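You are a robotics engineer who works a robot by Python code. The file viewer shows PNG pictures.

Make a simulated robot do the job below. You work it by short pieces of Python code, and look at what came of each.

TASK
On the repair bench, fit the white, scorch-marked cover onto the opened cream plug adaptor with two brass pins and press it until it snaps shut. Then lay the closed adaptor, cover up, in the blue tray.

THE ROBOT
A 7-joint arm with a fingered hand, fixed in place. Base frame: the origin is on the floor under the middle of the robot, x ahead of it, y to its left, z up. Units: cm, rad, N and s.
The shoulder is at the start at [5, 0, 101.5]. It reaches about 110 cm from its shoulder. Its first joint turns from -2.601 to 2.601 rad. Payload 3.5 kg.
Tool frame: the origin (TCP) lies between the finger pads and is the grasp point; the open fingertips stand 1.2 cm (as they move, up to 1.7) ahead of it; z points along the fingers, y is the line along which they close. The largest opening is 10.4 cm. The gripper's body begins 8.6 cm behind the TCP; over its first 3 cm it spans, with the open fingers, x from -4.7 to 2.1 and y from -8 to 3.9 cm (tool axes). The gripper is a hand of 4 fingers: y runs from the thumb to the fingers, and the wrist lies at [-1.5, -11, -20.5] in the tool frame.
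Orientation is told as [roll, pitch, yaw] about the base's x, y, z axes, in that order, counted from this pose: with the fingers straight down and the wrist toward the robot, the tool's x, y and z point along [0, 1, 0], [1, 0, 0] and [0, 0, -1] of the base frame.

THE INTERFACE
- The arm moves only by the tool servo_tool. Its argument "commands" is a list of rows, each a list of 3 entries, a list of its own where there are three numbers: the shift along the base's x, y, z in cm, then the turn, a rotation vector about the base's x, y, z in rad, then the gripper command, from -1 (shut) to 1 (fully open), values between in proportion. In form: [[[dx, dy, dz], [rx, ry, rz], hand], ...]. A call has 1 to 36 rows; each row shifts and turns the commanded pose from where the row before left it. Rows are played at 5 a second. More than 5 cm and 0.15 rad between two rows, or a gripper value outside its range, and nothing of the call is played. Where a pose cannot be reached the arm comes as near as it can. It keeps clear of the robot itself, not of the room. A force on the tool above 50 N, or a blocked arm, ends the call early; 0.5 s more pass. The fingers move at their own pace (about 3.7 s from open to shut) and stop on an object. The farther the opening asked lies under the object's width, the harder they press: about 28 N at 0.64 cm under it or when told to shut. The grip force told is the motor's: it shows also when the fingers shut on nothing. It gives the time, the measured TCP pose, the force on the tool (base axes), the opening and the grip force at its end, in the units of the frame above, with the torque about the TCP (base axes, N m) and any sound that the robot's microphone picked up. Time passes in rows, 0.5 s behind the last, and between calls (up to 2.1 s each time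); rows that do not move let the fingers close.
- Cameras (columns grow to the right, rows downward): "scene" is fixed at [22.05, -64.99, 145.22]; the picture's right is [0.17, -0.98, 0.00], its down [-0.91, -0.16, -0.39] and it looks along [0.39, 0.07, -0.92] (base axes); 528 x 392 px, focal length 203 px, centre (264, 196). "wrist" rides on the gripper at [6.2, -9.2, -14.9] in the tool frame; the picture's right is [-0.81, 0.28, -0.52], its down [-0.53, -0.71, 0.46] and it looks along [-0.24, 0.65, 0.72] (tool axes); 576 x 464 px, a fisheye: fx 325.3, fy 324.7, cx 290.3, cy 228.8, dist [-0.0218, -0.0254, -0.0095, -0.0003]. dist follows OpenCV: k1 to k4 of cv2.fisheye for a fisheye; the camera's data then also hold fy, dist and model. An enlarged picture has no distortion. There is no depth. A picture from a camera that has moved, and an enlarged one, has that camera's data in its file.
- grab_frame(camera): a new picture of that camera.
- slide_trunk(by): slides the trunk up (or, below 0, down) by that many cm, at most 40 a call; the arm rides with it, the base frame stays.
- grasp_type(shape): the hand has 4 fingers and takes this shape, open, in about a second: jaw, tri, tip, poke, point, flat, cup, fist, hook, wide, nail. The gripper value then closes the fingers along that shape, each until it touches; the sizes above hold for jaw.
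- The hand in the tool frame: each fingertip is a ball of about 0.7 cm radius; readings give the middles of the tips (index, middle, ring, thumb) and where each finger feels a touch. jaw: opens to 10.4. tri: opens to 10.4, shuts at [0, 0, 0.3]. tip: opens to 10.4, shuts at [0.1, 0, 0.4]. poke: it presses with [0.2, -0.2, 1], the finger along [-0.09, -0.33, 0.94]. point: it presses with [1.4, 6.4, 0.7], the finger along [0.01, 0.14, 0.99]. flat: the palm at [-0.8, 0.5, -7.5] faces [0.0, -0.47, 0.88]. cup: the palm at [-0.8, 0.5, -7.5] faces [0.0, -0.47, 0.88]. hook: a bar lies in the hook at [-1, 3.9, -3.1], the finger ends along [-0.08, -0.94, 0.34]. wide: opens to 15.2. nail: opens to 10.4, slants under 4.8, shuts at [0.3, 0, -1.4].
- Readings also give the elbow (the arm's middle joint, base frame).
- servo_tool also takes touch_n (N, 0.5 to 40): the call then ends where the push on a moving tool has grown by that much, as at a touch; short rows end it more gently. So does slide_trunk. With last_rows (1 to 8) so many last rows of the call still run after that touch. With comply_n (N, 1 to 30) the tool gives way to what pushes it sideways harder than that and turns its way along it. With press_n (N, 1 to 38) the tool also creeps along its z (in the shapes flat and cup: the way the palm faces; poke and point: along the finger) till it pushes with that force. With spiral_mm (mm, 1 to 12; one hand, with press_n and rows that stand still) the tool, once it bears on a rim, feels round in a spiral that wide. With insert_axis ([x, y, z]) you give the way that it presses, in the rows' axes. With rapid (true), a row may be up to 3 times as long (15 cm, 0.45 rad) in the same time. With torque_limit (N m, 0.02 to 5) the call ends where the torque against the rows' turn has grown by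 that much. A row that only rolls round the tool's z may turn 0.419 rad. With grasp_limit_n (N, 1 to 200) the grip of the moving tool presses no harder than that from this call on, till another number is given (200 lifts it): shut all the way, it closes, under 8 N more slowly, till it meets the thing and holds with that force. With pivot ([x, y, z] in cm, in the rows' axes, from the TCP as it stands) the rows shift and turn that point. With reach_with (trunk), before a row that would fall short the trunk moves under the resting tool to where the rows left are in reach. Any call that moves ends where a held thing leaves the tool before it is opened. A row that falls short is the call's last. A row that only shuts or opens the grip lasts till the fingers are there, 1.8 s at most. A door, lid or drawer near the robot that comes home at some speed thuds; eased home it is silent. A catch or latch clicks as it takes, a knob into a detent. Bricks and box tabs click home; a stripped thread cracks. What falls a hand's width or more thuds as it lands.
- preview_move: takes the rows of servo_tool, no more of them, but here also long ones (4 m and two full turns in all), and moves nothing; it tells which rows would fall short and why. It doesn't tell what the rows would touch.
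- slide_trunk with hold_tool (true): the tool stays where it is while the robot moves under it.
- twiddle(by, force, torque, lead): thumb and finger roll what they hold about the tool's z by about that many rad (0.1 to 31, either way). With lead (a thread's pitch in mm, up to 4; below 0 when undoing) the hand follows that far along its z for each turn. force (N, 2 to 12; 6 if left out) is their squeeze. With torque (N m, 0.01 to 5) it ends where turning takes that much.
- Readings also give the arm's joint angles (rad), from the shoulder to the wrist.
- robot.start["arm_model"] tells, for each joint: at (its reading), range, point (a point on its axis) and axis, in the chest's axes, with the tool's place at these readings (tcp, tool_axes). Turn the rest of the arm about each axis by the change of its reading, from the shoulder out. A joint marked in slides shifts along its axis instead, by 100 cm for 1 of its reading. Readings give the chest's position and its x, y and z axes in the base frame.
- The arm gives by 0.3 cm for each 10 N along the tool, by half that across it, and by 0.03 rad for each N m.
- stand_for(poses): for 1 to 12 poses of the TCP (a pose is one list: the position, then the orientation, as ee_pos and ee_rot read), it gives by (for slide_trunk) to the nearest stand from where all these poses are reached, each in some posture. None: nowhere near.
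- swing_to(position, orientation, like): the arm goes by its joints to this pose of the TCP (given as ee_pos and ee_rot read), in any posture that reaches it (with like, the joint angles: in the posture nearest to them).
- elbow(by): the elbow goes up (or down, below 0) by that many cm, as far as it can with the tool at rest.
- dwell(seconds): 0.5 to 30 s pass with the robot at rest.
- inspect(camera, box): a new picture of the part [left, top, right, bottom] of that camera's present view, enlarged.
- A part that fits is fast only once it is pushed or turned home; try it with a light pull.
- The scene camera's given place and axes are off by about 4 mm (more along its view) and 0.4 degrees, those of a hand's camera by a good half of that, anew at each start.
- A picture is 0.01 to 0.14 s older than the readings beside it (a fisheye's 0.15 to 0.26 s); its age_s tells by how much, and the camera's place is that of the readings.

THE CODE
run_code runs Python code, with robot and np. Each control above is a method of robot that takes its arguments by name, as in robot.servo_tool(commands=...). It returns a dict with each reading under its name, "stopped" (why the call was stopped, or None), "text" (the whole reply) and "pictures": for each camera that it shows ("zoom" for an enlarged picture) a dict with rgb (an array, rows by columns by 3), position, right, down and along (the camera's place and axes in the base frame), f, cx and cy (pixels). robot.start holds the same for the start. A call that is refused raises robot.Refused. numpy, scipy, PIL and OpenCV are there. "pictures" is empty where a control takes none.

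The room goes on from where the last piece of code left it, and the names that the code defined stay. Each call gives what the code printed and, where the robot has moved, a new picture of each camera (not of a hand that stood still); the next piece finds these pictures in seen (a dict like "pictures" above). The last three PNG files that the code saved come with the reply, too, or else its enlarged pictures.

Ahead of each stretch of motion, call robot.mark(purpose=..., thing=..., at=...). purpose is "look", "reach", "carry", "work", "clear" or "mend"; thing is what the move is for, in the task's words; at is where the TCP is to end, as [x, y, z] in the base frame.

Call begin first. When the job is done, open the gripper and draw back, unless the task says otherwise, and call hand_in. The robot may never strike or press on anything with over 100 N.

Request:
begin()

```text
The code runs in /workdir/runs/start0.
t: 0.0
ee_pos: [48.65, -41.79, 96.98]
ee_rot: [0.001, -0.001, -0.002]
ft_force: [-0.1, -0.2, 0.0]
wrist_torque: [-0.03, -0.01, -0.01]
grip_width: 10.38
finger_force: 0.0
shape: jaw
fingertips: [[0.59, 5.77, 0.33], [-1.07, 5.89, 0.42], [-2.74, 5.85, 0.07], [0.12, -5.88, 0.17]]
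joint angles: [0.922, 1.859, 0.072, 0.094, 0.504, -1.449, -0.878]
elbow: [31.76, -35.46, 114.42]
trunk travel left (down, up): [-50.0, 21.0]
chest position: [-0.13, 0.0, 101.4]
chest axes: [[1.0, -0.0004, 0.0006], [0.0004, 1.0, 0.0002], [-0.0006, -0.0002, 1.0]]
at 0 s; pictures: scene, wrist
```

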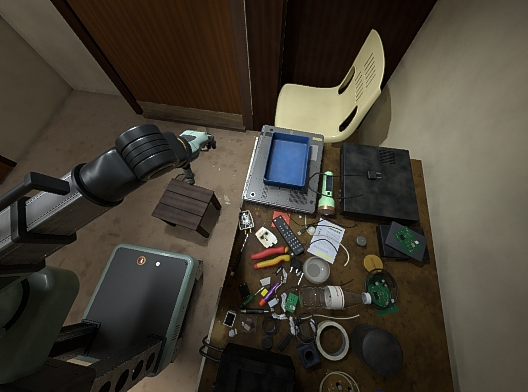

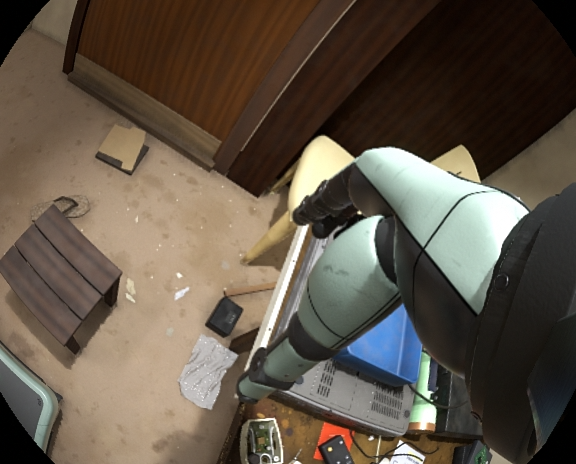

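```python
import numpy as np
from PIL import Image
print(robot.start.keys())
for k,v in robot.start['pictures'].items():
    print(k,{a:b for a,b in v.items() if a!='rgb'})
print(robot.start['arm_model'])
z1=robot.inspect(camera='scene',box=[225,195,313,261])
z2=robot.inspect(camera='scene',box=[200,110,400,310])
z3=robot.inspect(camera='wrist',box=[215,384,315,464])
for z in (z1,z2,z3): print({a:b for a,b in z['pictures']['zoom'].items() if a!='rgb'}, z['pictures']['zoom']['rgb'].shape)
```

```text
dict_keys(['stopped', 'text', 't', 'ee_pos', 'ee_rot', 'ft_force', 'wrist_torque', 'grip_width', 'finger_force', 'shape', 'fingertips', 'joint angles', 'elbow', 'trunk travel left (down, up)', 'chest position', 'chest axes', 'pictures', 'arm_model'])
scene {'position': array([ 22.05, -64.99, 145.22]), 'right': array([ 0.1724, -0.985 ,  0.    ]), 'down': array([-0.9053, -0.1584, -0.394 ]), 'along': array([ 0.3882,  0.0679, -0.9191]), 'f': 202.6, 'cx': 264.0, 'cy': 196.0, 'age_s': 0.098}
wrist {'position': array([ 39.51, -35.59, 111.87]), 'right': array([ 0.2746, -0.8097,  0.5186]), 'down': array([-0.7128, -0.5334, -0.4555]), 'along': array([ 0.6454, -0.2446, -0.7236]), 'f': 325.3, 'cx': 290.3, 'cy': 228.8, 'fy': 324.7, 'dist': array([-0.0218, -0.0254, -0.0095, -0.0003]), 'model': 'fisheye', 'age_s': 0.199}
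{'at': [0.92241, 1.85825, 0.07086, 0.09442, 0.50423, -1.4481, -0.8786], 'range': [[-2.56563, 2.56563], [0.66323, 2.40855], [0.0, 0.24435], [0.0, 0.24435], [-2.86234, 2.86234], [-2.00713, 2.00713], [-3.00197, 3.00197]], 'point': [[5.06, 0.02, -12.94], [5.06, 0.02, 0.06], [25.39, -26.79, 10.0], [32.02, -35.54, 13.25], [32.02, -35.54, 13.25], [37.82, -43.18, 16.08], [41.73, -43.19, 10.88]], 'axis': [[-0.0006, -0.0002, -1.0], [-0.797, -0.6039, 0.0006], [0.5793, -0.7643, 0.2833], [0.5793, -0.7643, 0.2833], [0.5793, -0.7643, 0.2833], [-0.6154, -0.6381, -0.4627], [0.6013, -0.0005, -0.7991]], 'slides': [False, False, True, True, False, False, False], 'tcp': [48.85, -41.7, -4.45], 'tool_axes': [[0.0005, 1.0, -0.0002], [1.0, -0.0005, -0.0007], [-0.0007, -0.0002, -1.0]]}
{'position': array([ 22.05, -64.99, 145.22]), 'right': array([ 0.1724, -0.985 ,  0.    ]), 'down': array([-0.9053, -0.1584, -0.394 ]), 'along': array([ 0.3882,  0.0679, -0.9191]), 'f': 1203.3, 'cx': 234.3, 'cy': 5.9, 'age_s': 0.098} (392, 528, 3)
{'position': array([ 22.05, -64.99, 145.22]), 'right': array([ 0.1724, -0.985 ,  0.    ]), 'down': array([-0.9053, -0.1584, -0.394 ]), 'along': array([ 0.3882,  0.0679, -0.9191]), 'f': 397.1, 'cx': 193.4, 'cy': 168.6, 'age_s': 0.098} (392, 528, 3)
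{'position': array([ 39.51, -35.59, 111.87]), 'right': array([ 0.2746, -0.8097,  0.5186]), 'down': array([-0.7128, -0.5334, -0.4555]), 'along': array([ 0.6454, -0.2446, -0.7236]), 'f': 1375.9, 'cx': 428.9, 'cy': -720.0, 'age_s': 0.199} (576, 576, 3)
at 0 s; pictures: 002_zoom.png, 003_zoom.png, 004_zoom.png
```

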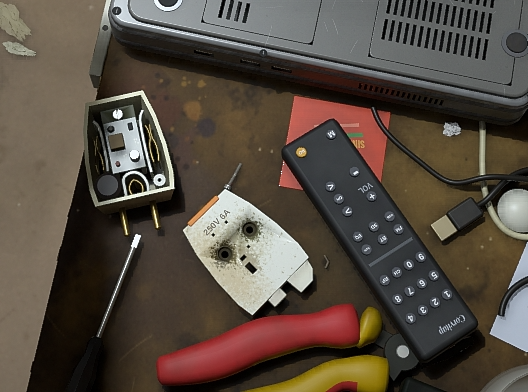

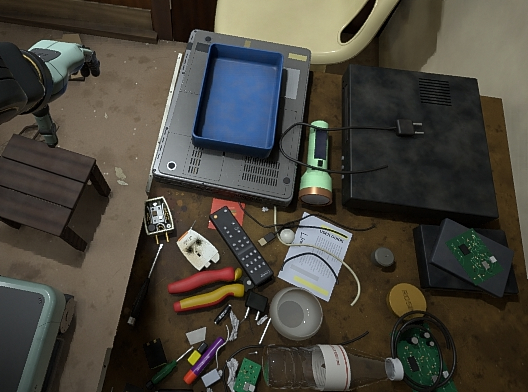

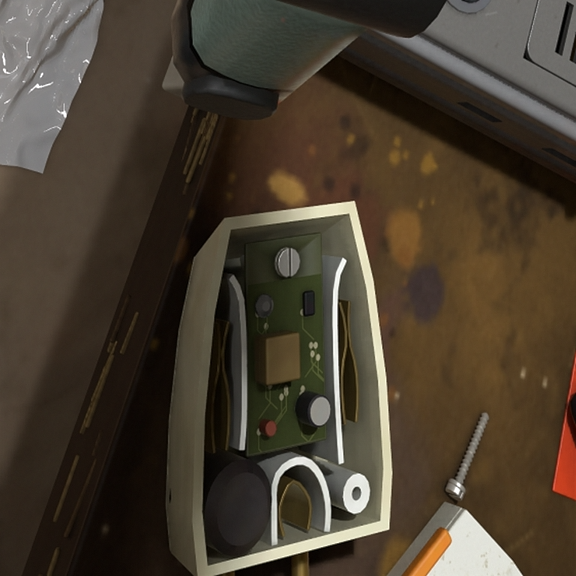

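```python
A=z1['pictures']['zoom']; Wz=z3['pictures']['zoom']
zs1=robot.inspect(camera='scene',box=[235,207,259,237])['pictures']['zoom']
zs2=robot.inspect(camera='scene',box=[251,221,281,251])['pictures']['zoom']
zw=robot.inspect(camera='wrist',box=[235,404,335,464])['pictures']['zoom']
for z in (zs1,zs2,zw): print({a:b for a,b in z.items() if a!='rgb'}, z['rgb'].shape)
def up(p,box,s,name):
    im=Image.fromarray(p['rgb']).crop(box).resize(((box[2]-box[0])*s,(box[3]-box[1])*s),Image.BICUBIC); im.save(name)
up(zs1,(64,0,464,392),2,'a.png');up(zs2,(64,0,464,392),2,'b.png');Image.fromarray(zw['rgb']).save('c.png')
```

```text
{'position': array([ 22.05, -64.99, 145.22]), 'right': array([ 0.1724, -0.985 ,  0.    ]), 'down': array([-0.9053, -0.1584, -0.394 ]), 'along': array([ 0.3882,  0.0679, -0.9191]), 'f': 2647.2, 'cx': 486.1, 'cy': -143.7, 'age_s': 0.098} (392, 528, 3)
{'position': array([ 22.05, -64.99, 145.22]), 'right': array([ 0.1724, -0.985 ,  0.    ]), 'down': array([-0.9053, -0.1584, -0.394 ]), 'along': array([ 0.3882,  0.0679, -0.9191]), 'f': 2647.2, 'cx': 237.9, 'cy': -326.7, 'age_s': 0.098} (392, 528, 3)
{'position': array([ 39.51, -35.59, 111.87]), 'right': array([ 0.2746, -0.8097,  0.5186]), 'down': array([-0.7128, -0.5334, -0.4555]), 'along': array([ 0.6454, -0.2446, -0.7236]), 'f': 1465.1, 'cx': 319.2, 'cy': -835.7, 'age_s': 0.199} (576, 576, 3)
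at 0 s; pictures: a.png, b.png, c.png
```

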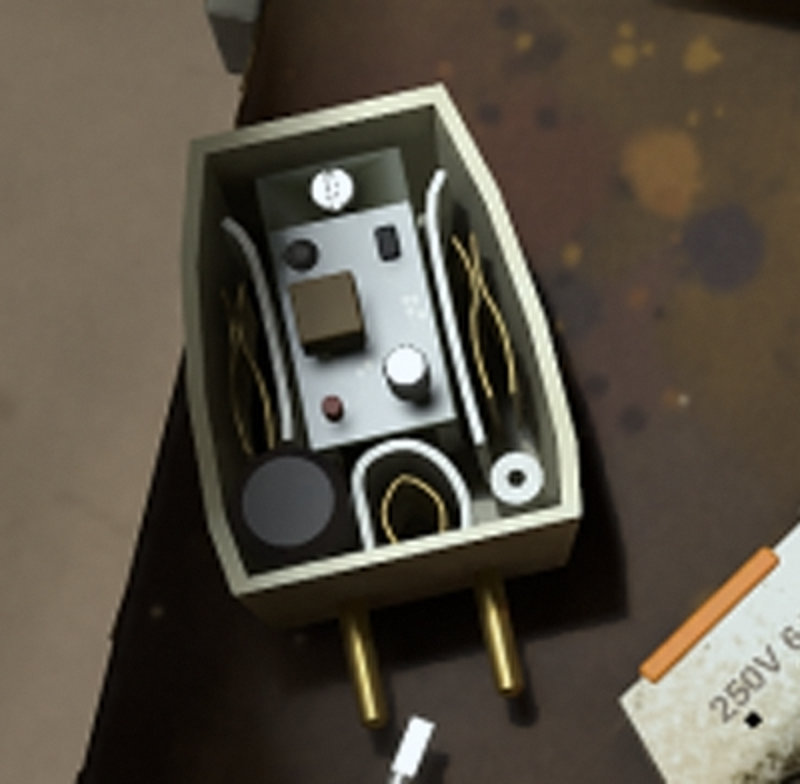

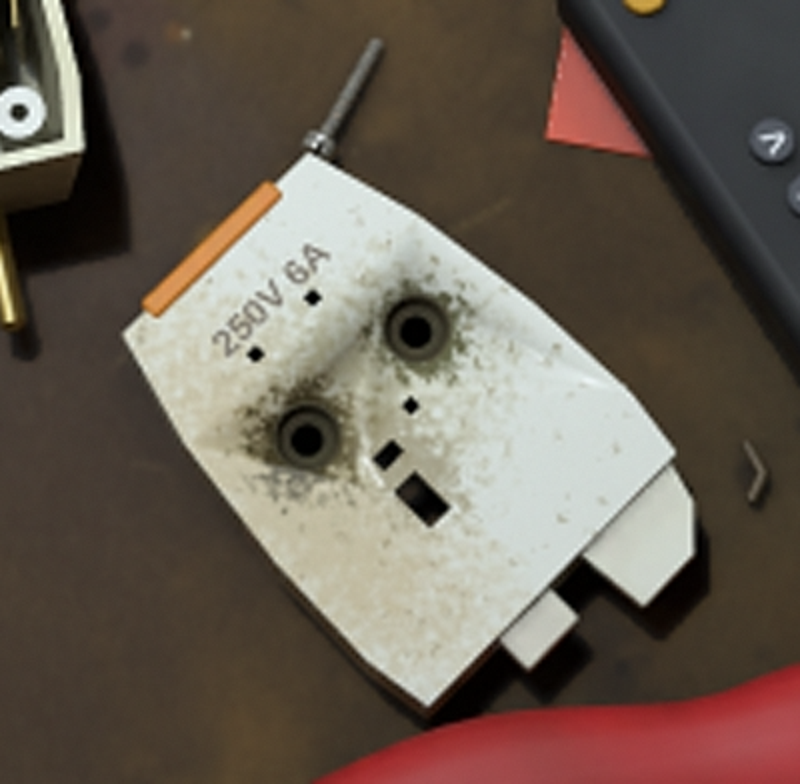

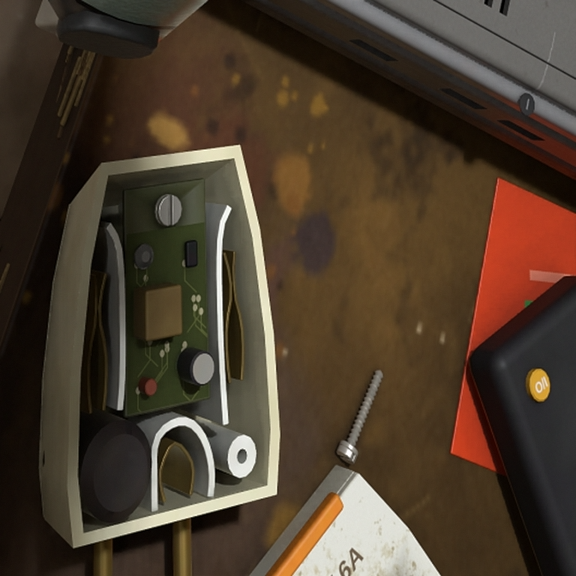

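```python
def ray(p,u,v):
    d=np.array(p['along'])+np.array(p['right'])*(u-p['cx'])/p['f']+np.array(p['down'])*(v-p['cy'])/p.get('fy',p['f'])
    return np.array(p['position'],float),d/np.linalg.norm(d)
def onz(p,u,v,z):
    o,d=ray(p,u,v); return o+d*(z-o[2])/d[2]
def tri(*obs):
    Am=np.zeros((3,3));b=np.zeros(3);rs=[]
    for p,u,v in obs:
        o,d=ray(p,u,v);M=np.eye(3)-np.outer(d,d);Am+=M;b+=M@o;rs.append((o,M))
    X=np.linalg.solve(Am,b)
    return X,[round(float(np.linalg.norm(M@(X-o))),2) for o,M in rs]
def proj(p,X):
    X=np.array(X,float)-p['position'];z=X@p['along']
    return np.stack([p['cx']+p['f']*(X@p['right'])/z,p['cy']+p.get('fy',p['f'])*(X@p['down'])/z],-1)
np.set_printoptions(precision=3,suppress=True)
a=lambda u,v:(zs1,64+u/2,v/2)
b=lambda u,v:(zs2,64+u/2,v/2)
for n,s,w in [('TL',a(191,141),(103,163)),('TR',a(443,84),(240,145)),('BR',a(581,513),(277,493)),('BL',a(236,596),(76,547)),('boss',a(516,478),(242,456)),('screw',a(332,188),(169,210)),('blue spot',a(724,246),(315,243)),('orange spot',a(662,175),(291,183)),('screwtip',b(378,40),(379,371)),('cover corner',b(309,152),(358,473)),('red corner',b(546,139),(452,452)),('spot',a(683,400),(419,328))]:
    print(n,*tri(s,(zw,*w)))
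zw2=robot.inspect(camera='wrist',box=[235,450,400,464])['pictures']['zoom']
print({a:b for a,b in zw2.items() if a!='rgb'})
```

```text
TL [ 43.607 -51.9    74.938] [0.15, 0.15]
TR [ 45.039 -55.189  74.875] [0.16, 0.16]
BR [ 39.352 -58.272  74.924] [0.14, 0.14]
BL [ 37.445 -53.915  74.958] [0.12, 0.12]
boss [ 39.718 -57.291  74.769] [0.14, 0.14]
screw [ 43.325 -53.944  74.715] [0.16, 0.16]
blue spot [ 44.137 -59.304  72.391] [0.17, 0.17]
orange spot [ 45.086 -58.233  72.326] [0.14, 0.14]
screwtip [ 42.181 -61.841  72.509] [0.14, 0.14]
cover corner [ 40.188 -61.208  73.435] [0.14, 0.14]
red corner [ 41.214 -64.415  72.485] [0.11, 0.11]
spot [ 41.881 -59.697  76.329] [0.98, 0.98]
{'position': array([ 39.51, -35.59, 111.87]), 'right': array([ 0.275, -0.81 ,  0.519]), 'down': array([-0.713, -0.533, -0.456]), 'along': array([ 0.645, -0.245, -0.724]), 'f': 855.5, 'cx': 186.3, 'cy': -487.3, 'age_s': 0.199}
at 0 s; pictures: 008_zoom.png
```

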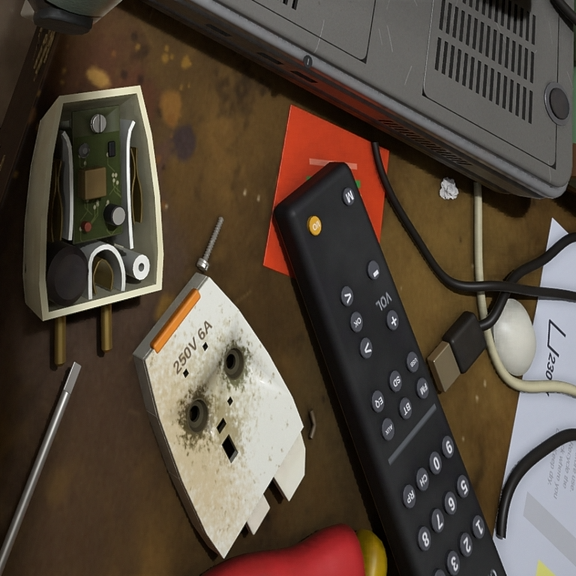

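```python
up(zw2,(110,250,330,576),3,'a.png')
up(zs2,(64,0,464,392),2,'b.png')
try:
    zw3=robot.inspect(camera='wrist',box=[265,462,365,464])['pictures']['zoom']
    print({a:b for a,b in zw3.items() if a!='rgb'})
    Image.fromarray(zw3['rgb']).save('c.png')
except Exception as e: print(e)
```

```text
{'position': array([ 39.51, -35.59, 111.87]), 'right': array([ 0.275, -0.81 ,  0.519]), 'down': array([-0.713, -0.533, -0.456]), 'along': array([ 0.645, -0.245, -0.724]), 'f': 1451.9, 'cx': 142.5, 'cy': -1051.6, 'age_s': 0.199}
at 0 s; pictures: a.png, b.png, c.png
```

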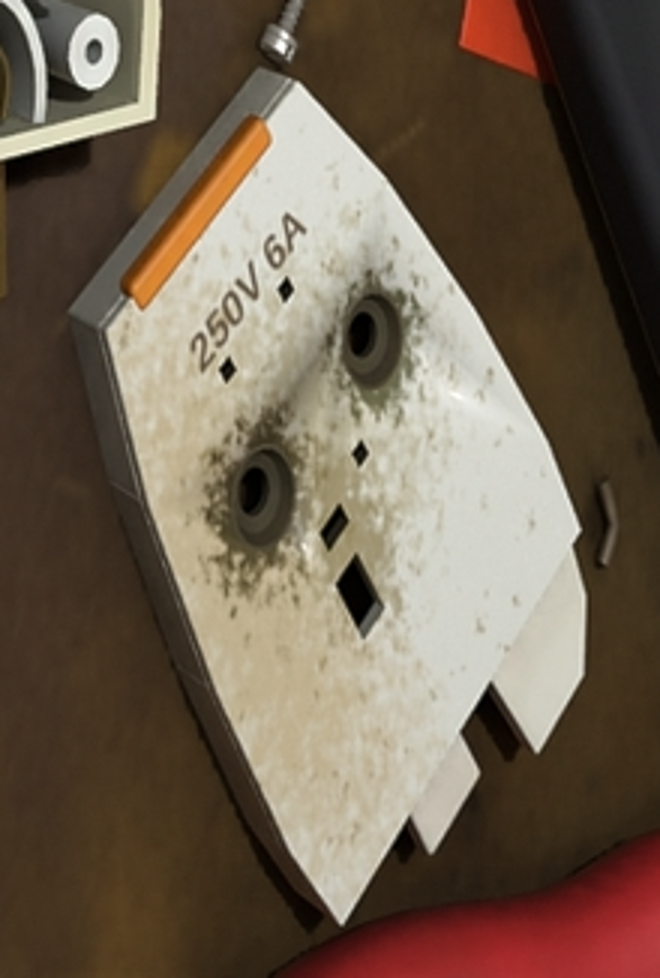

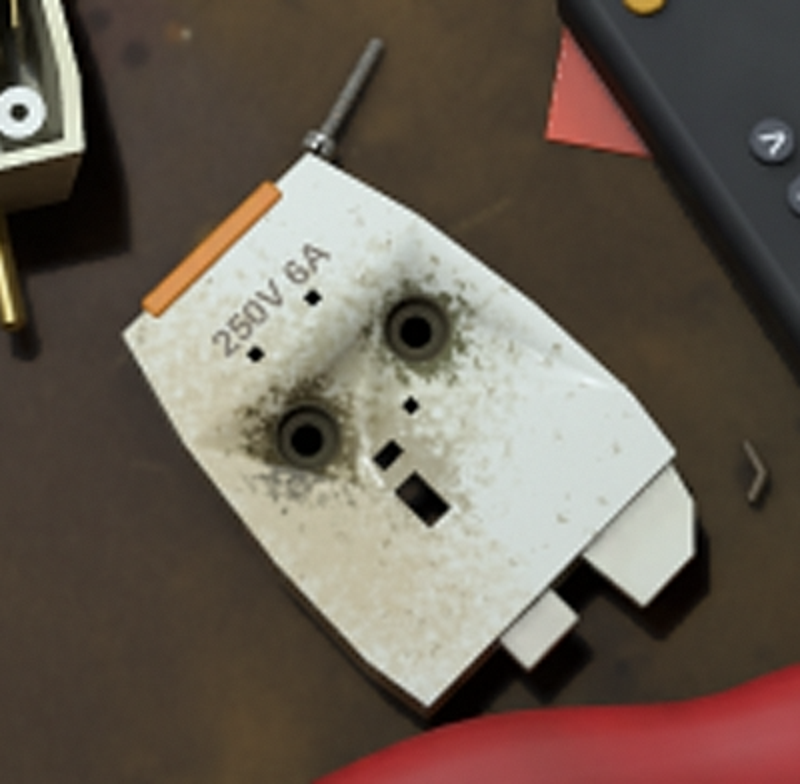

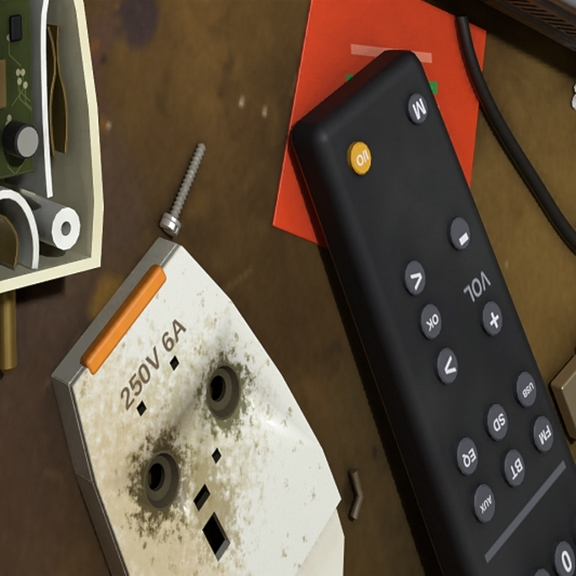

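```python
w=lambda u,v:(zw2,110+u/3,250+v/3)
C={}
for n,s,ww in [('TL',b(122,335),(104,329)),('TR',b(309,152),(296,80)),('BR',b(677,455),(581,531)),('BL',b(427,707),(341,925)),('L3',b(365,660),(283,854)),('L2',b(275,559),(212,684)),('L1',b(183,441),(143,497)),('R1',b(420,214),(387,181)),('R2',b(535,304),(483,321)),('R3',b(628,388),(547,443)),
  ('hole1',b(255,354),(227,369)),('hole2',b(313,297),(286,289)),('hole3',b(410,405),(360,452)),('tab1',b(645,607),(537,753)),('tab2',b(530,671),(430,854)),('tab2b',b(579,618),(480,772)),('tab1b',b(696,552),(584,672))]:
    X,e=tri(s,w(*ww));C[n]=X;print(n,X,e)
# lower edge of the side
for n,ww in [('TL',(70,313)),('TR',(259,68))]:
    o,d=ray(*w(*ww)); X=C[n]; t=((X-o)[:2]@d[:2])/(d[:2]@d[:2]); print(n,'bottom',o+d*t)
def frame(P):
    t=(P['TL']+P['TR'])/2; bb=(P['BL']+P['BR'])/2
    ax=t-bb
    print('len',np.linalg.norm(ax),'wT',np.linalg.norm(P['TL']-P['TR']),'wB',np.linalg.norm(P['BL']-P['BR']),'centre',(t+bb)/2,'ang',np.degrees(np.arctan2(ax[1],ax[0])),
      [np.degrees(np.arctan2(*(P[l]-P[r])[[1,0]]))-90 for l,r in (('TL','TR'),('BL','BR'))])
frame(C)
for i in '123': print(np.linalg.norm(C['L'+i]-C['R'+i]),(C['L'+i]+C['R'+i])/2)
B={}
for n,s,ww in [('TL',a(191,141),(103,163)),('TR',a(443,84),(240,145)),('BR',a(581,513),(277,493)),('BL',a(236,596),(76,547))]:
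    B[n]=tri(s,(zw,*ww))[0]
frame(B)
for z in (73,76,78,80):
  print(z,[onz(z2['pictures']['zoom'],u,v,z) for u,v in [(211,44),(284,53),(274,152),(192,141)]])
```

```text
TL [ 37.258 -59.138  73.43 ] [0.12, 0.12]
TR [ 40.192 -61.206  73.415] [0.14, 0.14]
BR [ 36.951 -66.854  73.458] [0.1, 0.1]
BL [ 33.075 -64.075  73.495] [0.1, 0.1]
L3 [ 33.509 -63.142  73.442] [0.14, 0.14]
L2 [ 34.638 -61.729  73.394] [0.12, 0.12]
L1 [ 35.972 -60.219  73.415] [0.13, 0.13]
R1 [ 39.567 -62.867  73.509] [0.15, 0.15]
R2 [ 38.579 -64.629  73.681] [0.13, 0.13]
R3 [ 37.678 -66.05   73.557] [0.14, 0.14]
hole1 [ 37.296 -60.979  73.501] [0.12, 0.12]
hole2 [ 38.197 -61.62   73.501] [0.13, 0.13]
hole3 [ 36.977 -63.178  73.506] [0.12, 0.12]
tab1 [ 34.895 -66.734  73.327] [0.1, 0.1]
tab2 [ 33.801 -65.348  73.305] [0.1, 0.1]
tab2b [ 34.593 -65.884  73.348] [0.11, 0.11]
tab1b [ 35.721 -67.297  73.344] [0.11, 0.11]
TL bottom [ 37.126 -59.125  72.477]
TR bottom [ 40.053 -61.209  72.376]
len 6.464292355228287 wT 3.589683380060908 wB 4.770439274061991 centre [ 36.869 -62.818  73.449] ang 54.95552239120626 [np.float64(54.82468248493788), np.float64(54.35721822629708)]
4.466066950503254 [ 37.769 -61.543  73.462]
4.901637335700369 [ 36.609 -63.179  73.538]
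5.083702153664126 [ 35.593 -64.596  73.499]
len 6.449864643219768 wT 3.587737737116933 wB 4.755164058601843 centre [ 41.361 -54.819  74.924] ang 23.278612111720097 [np.float64(23.536669581894728), np.float64(23.6364085647983)]
73 [array([ 83.777, -58.277,  73.   ]), array([ 84.095, -74.931,  73.   ]), array([ 58.938, -75.024,  73.   ]), array([ 58.537, -58.318,  73.   ])]
76 [array([ 81.213, -58.555,  76.   ]), array([ 81.518, -74.518,  76.   ]), array([ 57.406, -74.607,  76.   ]), array([ 57.021, -58.595,  76.   ])]
78 [array([ 79.504, -58.741,  78.   ]), array([ 79.8  , -74.242,  78.   ]), array([ 56.384, -74.329,  78.   ]), array([ 56.011, -58.78 ,  78.   ])]
80 [array([ 77.794, -58.927,  80.   ]), array([ 78.082, -73.967,  80.   ]), array([ 55.362, -74.051,  80.   ]), array([ 55.001, -58.965,  80.   ])]
at 0 s; pictures: none, as the robot has not moved
```

```python
from scipy.spatial.transform import Rotation as Rot
R0=np.array([[0,1,0],[1,0,0],[0,0,-1]],float).T
def Rtool(rpy): return Rot.from_euler('xyz',rpy).as_matrix()@R0
hc=np.radians(54.8); uc=np.array([np.cos(hc),np.sin(hc),0]); vc=np.array([np.sin(hc),-np.cos(hc),0])
cc=np.array([36.869,-62.818,73.45])
# neighbours in the cover's frame (u: toward the narrow end, v: toward the fingers)
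for n,s,ww in [('remote corner',(283,152),(275,211)),('remote IO',(301,152),(314,226)),('remote aux',(357,253),(387,429)),('remote RP',(384,280),(409,496)),('sd tip',(136,236),(77,364)),('pinR',(158,231),(106,350))]:
    X,e=tri((A,*s),(zw2,*ww));print(n,X,e,(X-cc)@uc,(X-cc)@vc)
for u,v in [(283,160),(310,202),(340,248),(370,294)]:
    X=onz(A,u,v,73.6);print('remote edge',(X-cc)@uc,(X-cc)@vc)
for u,v in [(160,357),(200,342),(250,320),(300,314)]:
    X=onz(A,u,v,73.4);print('pliers edge',(X-cc)@uc,(X-cc)@vc)
g=cc-0.4*uc
robot.mark(purpose='reach',thing='white scorch-marked cover',at=[float(g[0]),float(g[1]),74.1])
r=robot.grasp_type(shape='tri');print(r['text'])
print(robot.stand_for(poses=[[g[0],g[1],74,0,0,hc-np.pi/2],[41.2,-55,76.5,0,0,np.radians(-66.5)],[68,-66,80,0,0,np.radians(-66.5)]]))
print(robot.preview_move(commands=[[[g[0]-48.65,g[1]+41.79,-15],[0,0,hc-np.pi/2],0.3],[[0,0,-8],[0,0,0],0.3]])['text'])
```

```text
remote corner [ 43.164 -64.275  72.895] [0.22, 0.22] 2.4381148778223825 5.98409554250982
remote IO [ 43.032 -65.388  74.225] [0.15, 0.15] 1.4521755817278938 6.517377479965638
remote aux [ 37.598 -69.593  74.973] [0.1, 0.1] -5.1158785739185015 4.500811535101637
remote RP [ 36.173 -71.298  74.751] [0.09, 0.09] -7.330087051827252 4.3193147605262965
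sd tip [ 36.507 -56.433  73.37 ] [0.07, 0.07] 5.00917729693508 -3.9763398176695874
pinR [ 37.093 -57.64   73.044] [0.08, 0.08] 4.360325897677284 -2.802054039793325
remote edge 2.040948993672891 5.668133833633919
remote edge -0.9406269781492673 4.946649881977984
remote edge -4.129941457185066 4.197365441564177
remote edge -7.2244550807042405 3.4703531246563535
pliers edge -1.0943528615155764 -7.72406370540156
pliers edge -2.120423553724366 -5.501039978362744
pliers edge -3.2860601034503607 -2.560655611475272
pliers edge -5.1080576960721915 -0.24358069847859967
t: 0.9
ee_pos: [48.71, -41.71, 96.78]
ee_rot: [0.001, -0.003, 0.0]
ft_force: [0.1, 0.0, -0.4]
wrist_torque: [0.01, 0.01, 0.0]
grip_width: 10.2
finger_force: 0.0
shape: tri
fingertips: [[0.87, 5.76, 0.28], [-0.93, 5.93, 0.42], [-2.58, -0.68, -5.02], [0.12, -5.88, 0.17]]
joint angles: [0.922, 1.857, 0.072, 0.094, 0.504, -1.447, -0.878]
elbow: [32.11, -35.55, 114.66]
trunk travel left (down, up): [-50.0, 21.0]
chest position: [-0.13, 0.0, 101.4]
chest axes: [[1.0, 0.0, 0.0006], [0.0, 1.0, 0.0002], [-0.0006, -0.0002, 1.0]]
{'stopped': None, 'text': 'by: 0.0', 'by': 0.0, 'pictures': {}}
every row is in reach
fingertips at the last pose, as now bent (base frame): [[42.0, -65.7, 73.7], [41.1, -67.2, 73.6], [34.8, -64.7, 79.0], [32.0, -59.7, 73.8]]
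at 1 s; pictures: scene, wrist
```

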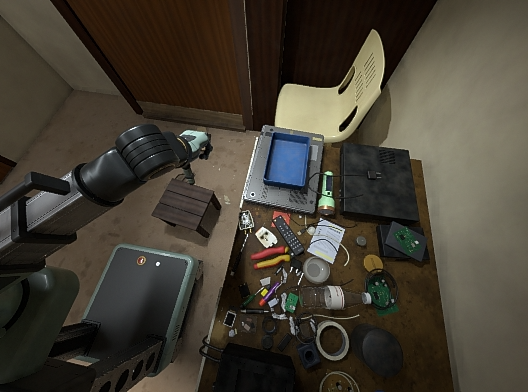

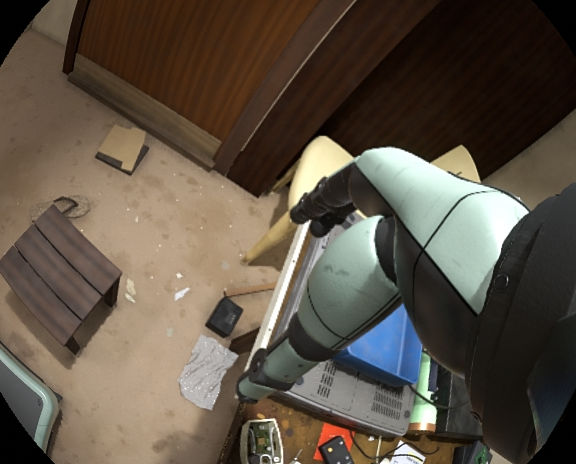

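```python
last=r
def path(dp,rv,hand,n,h0=None):
    s=np.linspace(0,1,n+1); s=s*s*(3-2*s) if n>3 else s
    ds=np.diff(s)
    return [[(np.array(dp)*d).tolist(),(np.array(rv)*d).tolist(),float(hand)] for d in ds]
def delta(pos,rpy):
    dp=np.array(pos)-np.array(last['ee_pos'])
    rv=(Rot.from_euler('xyz',rpy)*Rot.from_euler('xyz',last['ee_rot']).inv()).as_rotvec()
    return dp,rv
def servo(rows,**k):
    global last
    last=robot.servo_tool(commands=rows,**k);print(last['text']);return last
def goto(pos,rpy,hand,n,**k):
    dp,rv=delta(pos,rpy); return servo(path(dp,rv,hand,n),**k)
goto([g[0],g[1],79.5],[0,0,hc-np.pi/2],0.16,14)
```

```text
t: 4.9
ee_pos: [36.67, -63.06, 79.56]
ee_rot: [0.005, -0.001, -0.612]
ft_force: [0.0, 0.4, 0.4]
wrist_torque: [-0.01, 0.0, 0.02]
grip_width: 5.99
finger_force: 0.0
shape: tri
fingertips: [[0.93, 3.7, 0.39], [-0.96, 3.68, 0.37], [-2.45, -0.71, -5.52], [-0.02, -3.78, 0.28]]
joint angles: [1.211, 1.552, 0.099, 0.12, 0.408, -1.035, -0.717]
elbow: [23.43, -48.92, 100.38]
joints allow a turn about the tool's z of: [2.618, -1.745]
trunk travel left (down, up): [-50.0, 21.0]
chest position: [-0.15, -0.03, 101.4]
chest axes: [[1.0, 0.0, 0.0008], [0.0, 1.0, 0.0005], [-0.0008, -0.0005, 1.0]]
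at 5 s; pictures: scene, wrist
```

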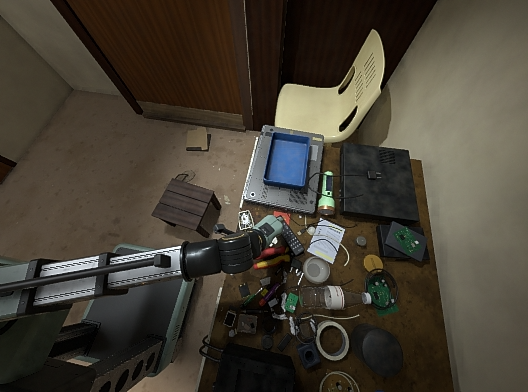

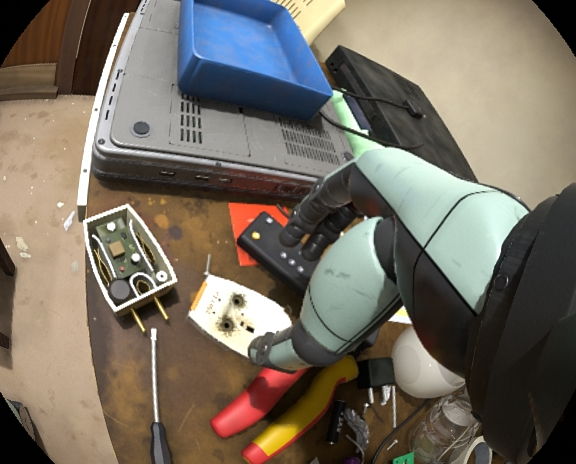

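```python
h_full=robot.grab_frame(camera='wrist')['pictures']['wrist']
hc1=robot.inspect(camera='wrist',box=[182,260,298,376])['pictures']['zoom']
hb1=robot.inspect(camera='wrist',box=[70,198,194,322])['pictures']['zoom']
ht1=robot.inspect(camera='wrist',box=[160,0,345,125])['pictures']['zoom']
for z in (hc1,hb1,ht1): print({a:b for a,b in z.items() if a!='rgb'})
pose1=(np.array(last['ee_pos']),np.array(last['ee_rot']))
up(hc1,(0,0,576,576),2,'a.png');up(hb1,(0,0,576,576),2,'b.png');up(ht1,(0,0,576,576),1,'c.png')
```

```text
{'position': array([ 32.58, -52.82,  94.64]), 'right': array([-0.243, -0.822,  0.514]), 'down': array([-0.889, -0.023, -0.457]), 'along': array([ 0.387, -0.568, -0.726]), 'f': 1378.9, 'cx': 530.8, 'cy': -133.3, 'age_s': 0.195}
{'position': array([ 32.58, -52.82,  94.64]), 'right': array([-0.243, -0.822,  0.514]), 'down': array([-0.889, -0.023, -0.457]), 'along': array([ 0.387, -0.568, -0.726]), 'f': 1038.1, 'cx': 893.9, 'cy': 158.4, 'age_s': 0.195}
{'position': array([ 32.58, -52.82,  94.64]), 'right': array([-0.243, -0.822,  0.514]), 'down': array([-0.889, -0.023, -0.457]), 'along': array([ 0.387, -0.568, -0.726]), 'f': 758.8, 'cx': 415.1, 'cy': 779.7, 'age_s': 0.195}
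at 5 s; pictures: a.png, b.png, c.png
```

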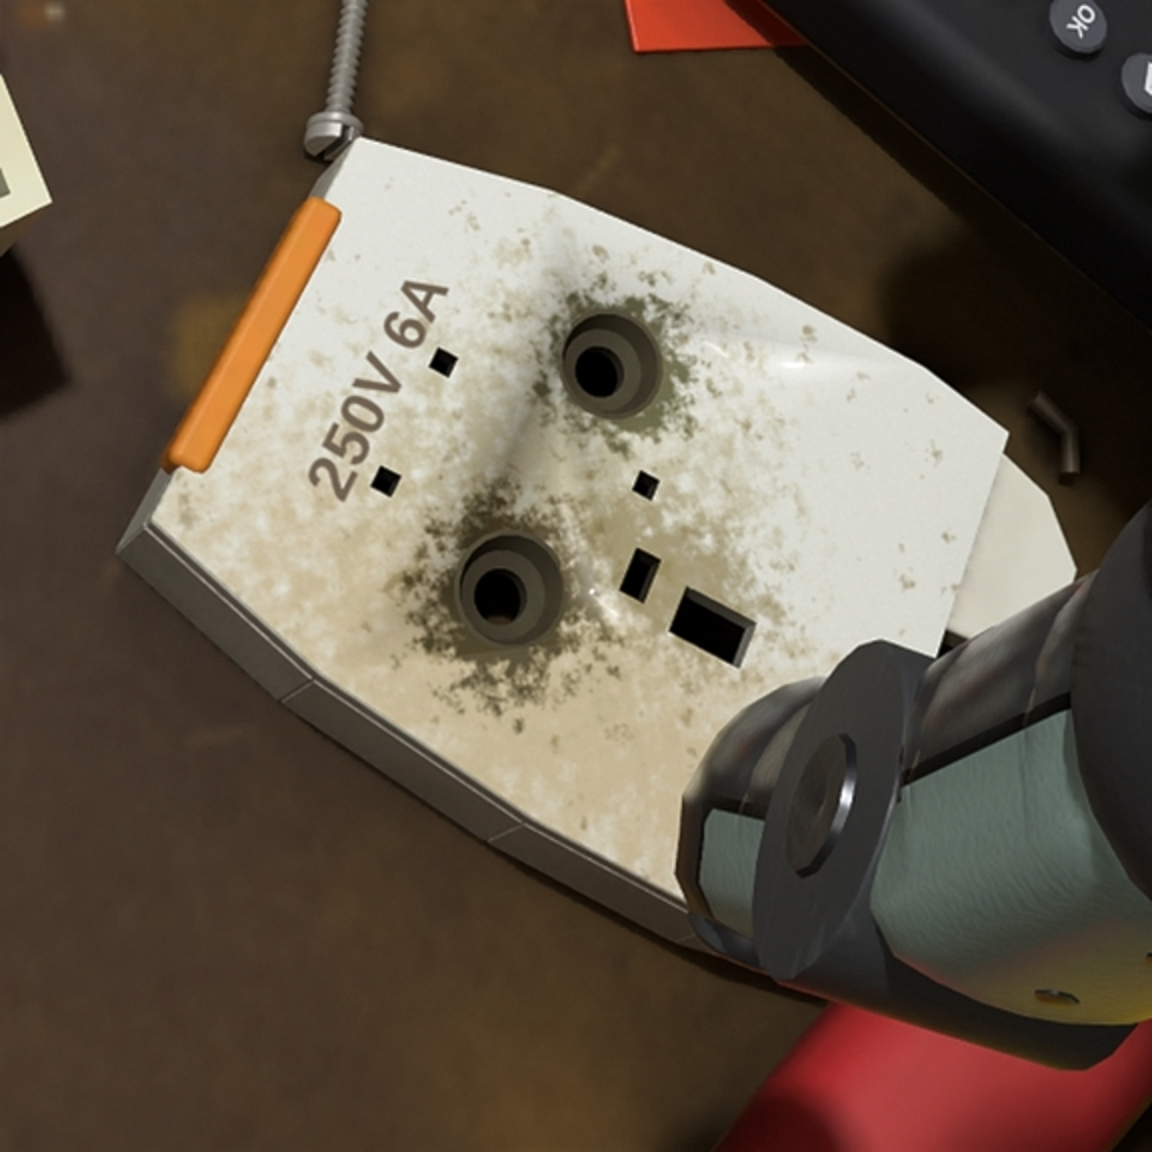

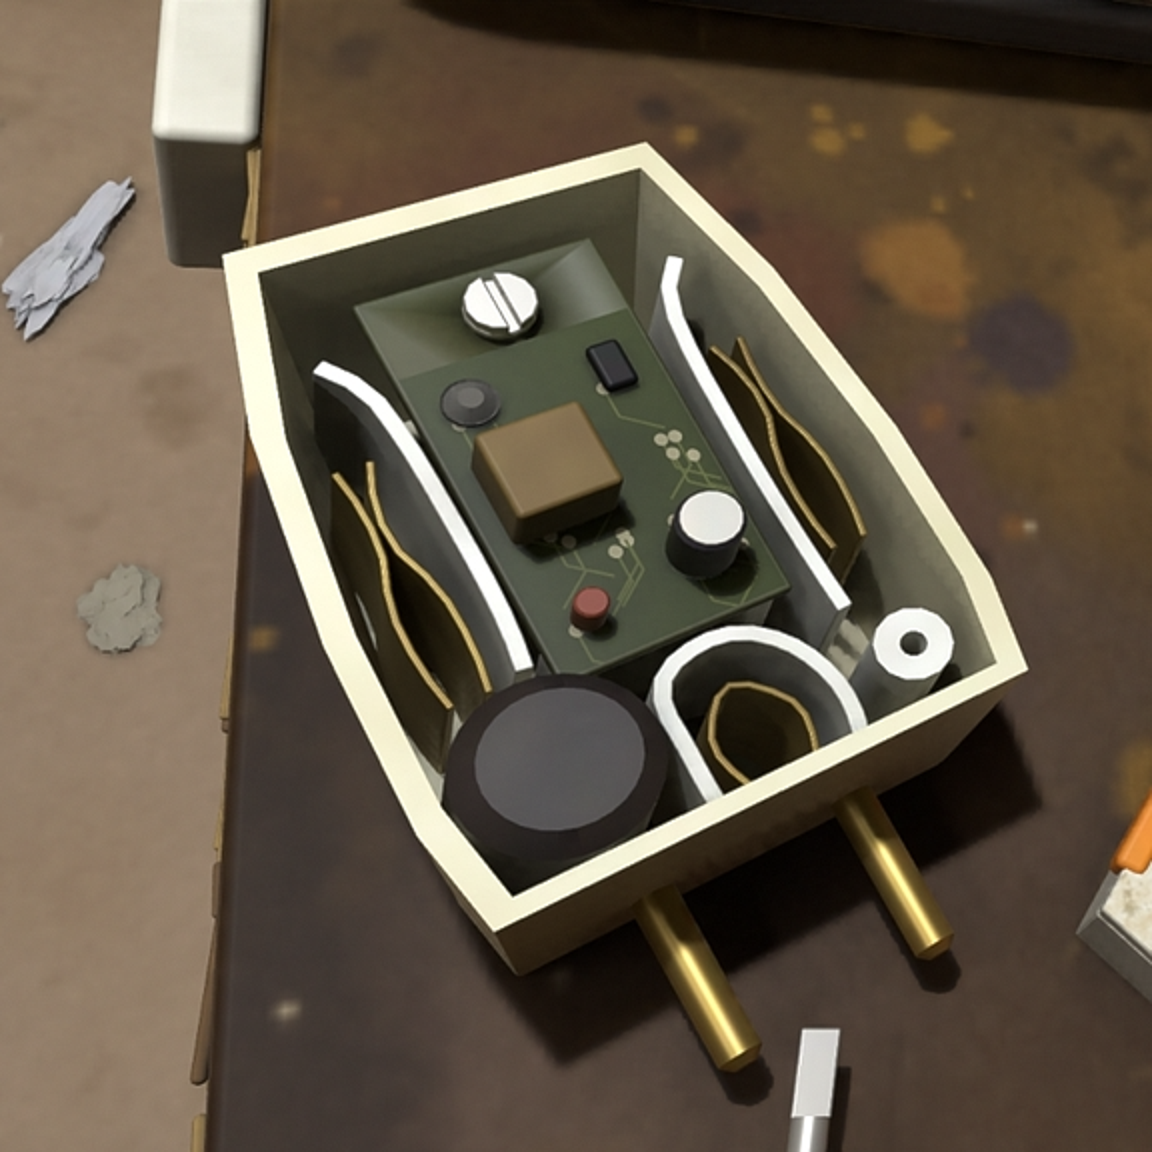

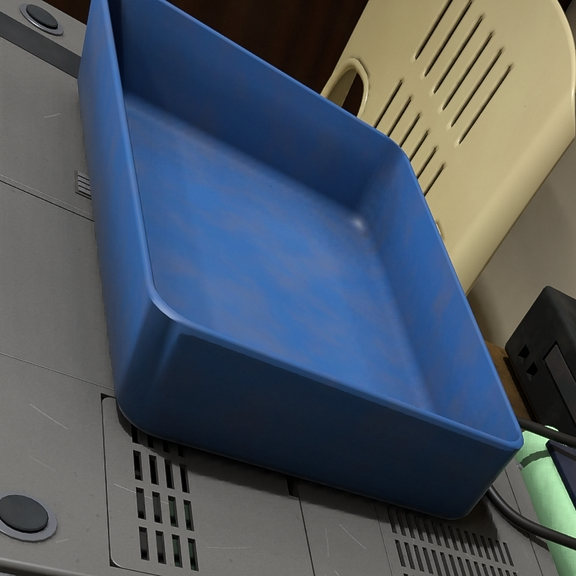

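```python
from scipy.optimize import least_squares
OBS={}
def add(n,kind,p,u,v): OBS.setdefault(n,[]).append((kind,p,u,v))
for n,s,ww,hh in [('bTL',a(191,141),(103,163),(222,255)),('bTR',a(443,84),(240,145),(646,141)),('bBR',a(581,513),(277,493),(1028,669)),('bBL',a(236,596),(76,547),(497,933)),('boss',a(516,478),(242,456),(913,643)),('blue',a(724,246),(315,243),(1020,345)),('orange',a(662,175),(291,183),(915,265))]:
    add(n,'s',*s);add(n,'w',zw,*ww);add(n,'w',hb1,hh[0]/2,hh[1]/2)
for n,s,ww,hh in [('cTL',b(122,335),(104,329),(151,521)),('cTR',b(309,152),(296,80),(359,137)),('cBR',b(677,455),(581,531),(1009,433)),('cBL',b(427,707),(341,925),None),('cL2',b(275,559),(212,684),(526,819)),('cL1',b(183,441),(143,497),(316,674)),('cR1',b(420,214),(387,181),(553,190)),('cR3',b(628,388),(547,443),(923,365)),
  ('hole1',b(255,354),(227,369),(385,481)),('hole2',b(313,297),(286,289),(443,362)),('hole3',b(410,405),(360,452),(646,485))]:
    add(n,'s',*s);add(n,'w',*w(*ww))
    if hh: add(n,'w',hc1,hh[0]/2,hh[1]/2)
add('red','s',*b(546,139));add('red','w',zw,452,452);add('red','w',hc1,635/2,51/2)
add('spot','s',*a(683,400));add('spot','w',zw,286,352);add('spot','w',hb1,1030/2,527/2)
def corr(p,e):
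    M=np.array([p['right'],p['down'],p['along']]).T
    M2=M@Rot.from_rotvec(e[3:]).as_matrix()
    q={k:v for k,v in p.items()}
    q['position']=np.array(p['position'])+M@e[:3]; q['right'],q['down'],q['along']=M2.T
    return q
def BA():
    names=list(OBS)
    X0=np.array([tri(*[o[1:] for o in OBS[n]])[0] for n in names])
    def res(x):
        es,ew=x[:6],x[6:12];X=x[12:].reshape(-1,3)
        r=[es/[.4,.4,.6,.007,.007,.007],ew/[.22,.22,.3,.004,.004,.004]]
        for n,P in zip(names,X):
            for k,p,u,v in OBS[n]:
                q=corr(p,es if k=='s' else ew)
                r.append((proj(q,P)-[u,v])/(1.0 if k=='s' else 1.5))
        return np.concatenate(r)
    s=least_squares(res,np.r_[np.zeros(12),X0.ravel()])
    cov=np.linalg.inv(s.jac.T@s.jac)
    print('rms',np.sqrt(np.mean(s.fun**2)),'es',s.x[:6],'ew',s.x[6:12],'sd ew',np.sqrt(np.diag(cov))[6:12],'sd pt',np.sqrt(np.diag(cov))[12:15])
    return s.x[:6],s.x[6:12],dict(zip(names,s.x[12:].reshape(-1,3)))
es,ew,P=BA()
for n in P: print(n,P[n],*tri(*[o[1:] for o in OBS[n] if o[0]=='w' or len(OBS[n])<3]))
frame({k:P['c'+k] for k in ('TL','TR','BL','BR')});frame({k:P['b'+k] for k in ('TL','TR','BL','BR')})
for n,hh in [('cTL',(117,551)),('cL1',(282,702)),('cL2',(488,842))]:
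    o,d=ray(corr(hc1,ew),hh[0]/2,hh[1]/2); X=P[n]; t=((X-o)[:2]@d[:2])/(d[:2]@d[:2]); print(n,'bottom',o+d*t)
o,d=ray(corr(hb1,ew),519/2,975/2); X=P['bBL']; t=((X-o)[:2]@d[:2])/(d[:2]@d[:2]); print('base bottom',o+d*t)
```

```text
rms 0.3551749115027713 es [-0.024  0.136  0.105 -0.002 -0.003 -0.001] ew [-0.096 -0.114 -0.07  -0.     0.001  0.002] sd ew [0.161 0.165 0.246 0.003 0.003 0.003] sd pt [0.181 0.164 0.306]
bTL [ 43.494 -51.763  74.79 ] [ 43.449 -51.902  74.694] [0.06, 0.06]
bTR [ 44.919 -55.054  74.785] [ 44.886 -55.199  74.664] [0.04, 0.04]
bBR [ 39.221 -58.15   74.79 ] [ 39.184 -58.335  74.635] [0.06, 0.06]
bBL [ 37.32  -53.787  74.767] [ 37.267 -53.937  74.712] [0.07, 0.07]
boss [ 39.594 -57.165  74.641] [ 39.556 -57.327  74.526] [0.05, 0.05]
blue [ 44.008 -59.161  72.28 ] [ 43.962 -59.318  72.148] [0.06, 0.06]
orange [ 44.963 -58.076  72.278] [ 44.941 -58.205  72.205] [0.04, 0.04]
cTL [ 37.126 -59.021  73.312] [ 37.093 -59.214  73.141] [0.06, 0.06]
cTR [ 40.058 -61.081  73.334] [ 40.041 -61.296  73.118] [0.05, 0.05]
cBR [ 36.823 -66.719  73.341] [ 36.809 -66.986  73.142] [0.06, 0.06]
cBL [ 32.931 -63.956  73.353] [ 33.075 -64.075  73.495] [0.1, 0.1]
cL2 [ 34.49 -61.61  73.25] [ 34.439 -61.824  73.082] [0.07, 0.07]
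cL1 [ 35.827 -60.11   73.304] [ 35.782 -60.338  73.062] [0.05, 0.05]
cR1 [ 39.451 -62.729  73.37 ] [ 39.4   -62.887  73.296] [0.06, 0.06]
cR3 [ 37.543 -65.922  73.45 ] [ 37.507 -66.195  73.209] [0.05, 0.05]
hole1 [ 37.168 -60.853  73.373] [ 37.132 -61.04   73.242] [0.06, 0.06]
hole2 [ 38.069 -61.49   73.37 ] [ 38.034 -61.681  73.235] [0.06, 0.06]
hole3 [ 36.841 -63.052  73.391] [ 36.816 -63.296  73.181] [0.06, 0.06]
red [ 41.078 -64.273  72.366] [ 41.089 -64.541  72.124] [0.08, 0.08]
spot [ 41.694 -59.019  72.32 ] [ 41.672 -59.212  72.148] [0.07, 0.07]
len 6.460989000222624 wT 3.583761857534309 wB 4.77323026444837 centre [ 36.734 -62.694  73.335] ang 54.902670171804786 [np.float64(54.912447882154595), np.float64(54.63173349248032)]
len 6.464256913407405 wT 3.585964970357352 wB 4.759838824595269 centre [ 41.238 -54.688  74.783] ang 23.32949309352742 [np.float64(23.411249807949503), np.float64(23.54920580140835)]
cTL bottom [ 37.129 -59.018  72.379]
cL1 bottom [ 35.779 -60.129  72.418]
cL2 bottom [ 34.438 -61.62   72.392]
base bottom [ 37.252 -54.02   73.385]
at 5 s; pictures: none, as the robot has not moved
```

```python
cc=np.array([36.734,-62.72,73.335]); g=cc-0.3*uc
robot.mark(purpose='reach',thing='white scorch-marked cover',at=[float(g[0]),float(g[1]),73.4])
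dp,rv=delta([g[0],g[1],74.0],[0,0,hc-np.pi/2])
ws=np.array([1,2,2.5,2.5,2.5,2.5,2.5,2.5,2.5,2.5,2,1.5,1]);ws=ws/ws.sum()
rows=[[(dp*k).tolist(),(rv*k).tolist(),0.16] for k in ws]+[[[0,0,-0.1],[0,0,0],0.16]]*10
servo(rows,touch_n=2.0)
zz=robot.inspect(camera='wrist',box=[180,190,370,390])
```

```text
t: 9.4
ee_pos: [36.68, -62.98, 73.82]
ee_rot: [-0.003, 0.006, -0.614]
ft_force: [0.7, 0.7, 1.0]
wrist_torque: [-0.01, 0.03, 0.02]
grip_width: 6.03
finger_force: 0.1
shape: tri
fingertips: [[0.93, 3.7, 0.39], [-0.79, 3.72, 0.36], [-2.45, -0.71, -5.52], [-0.02, -3.78, 0.28]]
joint angles: [1.208, 1.457, 0.101, 0.122, 0.424, -0.948, -0.757]
elbow: [23.3, -48.63, 95.58]
joints allow a turn about the tool's z of: [2.967, -1.92]
trunk travel left (down, up): [-50.0, 21.0]
chest position: [-0.15, -0.03, 101.39]
chest axes: [[1.0, 0.0, 0.0008], [0.0, 1.0, 0.0005], [-0.0008, -0.0005, 1.0]]
stopped in row 20: the force on the tool changed by as much as was asked; the commanded pose now lies on the row's line, as far along as the tool got
at 9 s; pictures: scene, wrist, 021_zoom.png
```

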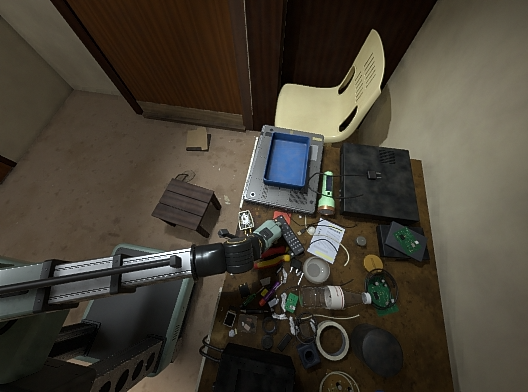

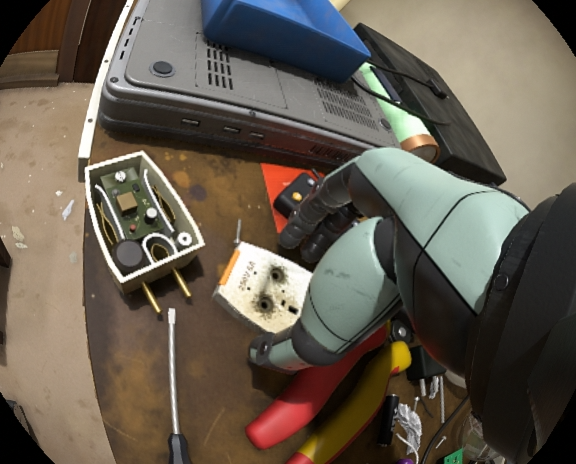

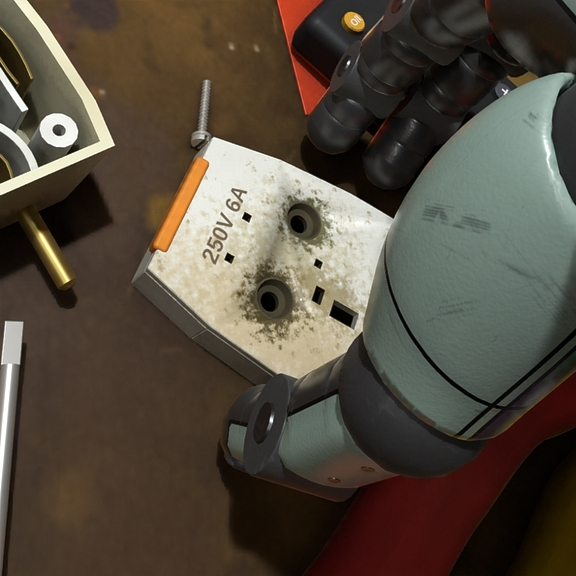

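```python
print({k:v for k,v in last.items() if k not in('text','pictures')})
g1=robot.inspect(camera='wrist',box=[205,232,315,342])['pictures']['zoom']
g2=robot.inspect(camera='wrist',box=[265,175,365,275])['pictures']['zoom']
g3=robot.inspect(camera='wrist',box=[70,145,220,300])['pictures']['zoom']
up(g1,(0,0,576,576),2,'a.png');up(g2,(0,0,576,576),2,'b.png');up(g3,(0,0,576,576),2,'c.png')
im=np.array(Image.open('b.png')).astype(float);Image.fromarray((255*(im/255)**0.55).astype('uint8')).save('b.png')
for n in ('cTL','cTR','cL1','cR1','hole1','hole2','hole3'): print(n,2*proj(corr(g1,ew),P[n]))
for n in ('bTL','bTR','bBR','bBL','boss'): print(n,2*proj(corr(g3,ew),P[n]))
Rt=Rtool(last['ee_rot'])
for t in last['fingertips']: X=np.array(last['ee_pos'])+Rt@t; print(X,2*proj(corr(g2,ew),X))
```

```text
{'stopped': "stopped in row 20: the force on the tool changed by as much as was asked; the commanded pose now lies on the row's line, as far along as the tool got", 't': 9.4, 'ee_pos': [36.68, -62.98, 73.82], 'ee_rot': [-0.003, 0.006, -0.614], 'ft_force': [0.7, 0.7, 1.0], 'wrist_torque': [-0.01, 0.03, 0.02], 'grip_width': 6.03, 'finger_force': 0.1, 'shape': 'tri', 'fingertips': [[0.93, 3.7, 0.39], [-0.79, 3.72, 0.36], [-2.45, -0.71, -5.52], [-0.02, -3.78, 0.28]], 'joint angles': [1.208, 1.457, 0.101, 0.122, 0.424, -0.948, -0.757], 'elbow': [23.3, -48.63, 95.58], "joints allow a turn about the tool's z of": [2.967, -1.92], 'trunk travel left (down, up)': [-50.0, 21.0], 'chest position': [-0.15, -0.03, 101.39], 'chest axes': [[1.0, 0.0, 0.0008], [0.0, 1.0, 0.0005], [-0.0008, -0.0005, 1.0]], 'stopped in row 20': "the force on the tool changed by as much as was asked; the commanded pose now lies on the row's line, as far along as the tool got"}
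cTL [180.816 609.965]
cTR [434.454 101.179]
cL1 [413.1   829.215]
cR1 [695.579 187.638]
hole1 [495.563 568.91 ]
hole2 [563.739 409.954]
hole3 [838.706 589.556]
bTL [172.687 208.946]
bTR [642.302 137.131]
bBR [1067.671  716.325]
bBL [493.401 971.21 ]
boss [943.703 684.398]
[ 40.237 -64.351  73.405] [275.948 738.8  ]
[ 39.263 -65.769  73.44 ] [519.593 888.914]
[ 34.725 -64.579  79.351] [1424.01  1356.545]
[ 33.577 -60.818  73.563] [  -4.903 2083.091]
at 9 s; pictures: a.png, c.png, b.png
```

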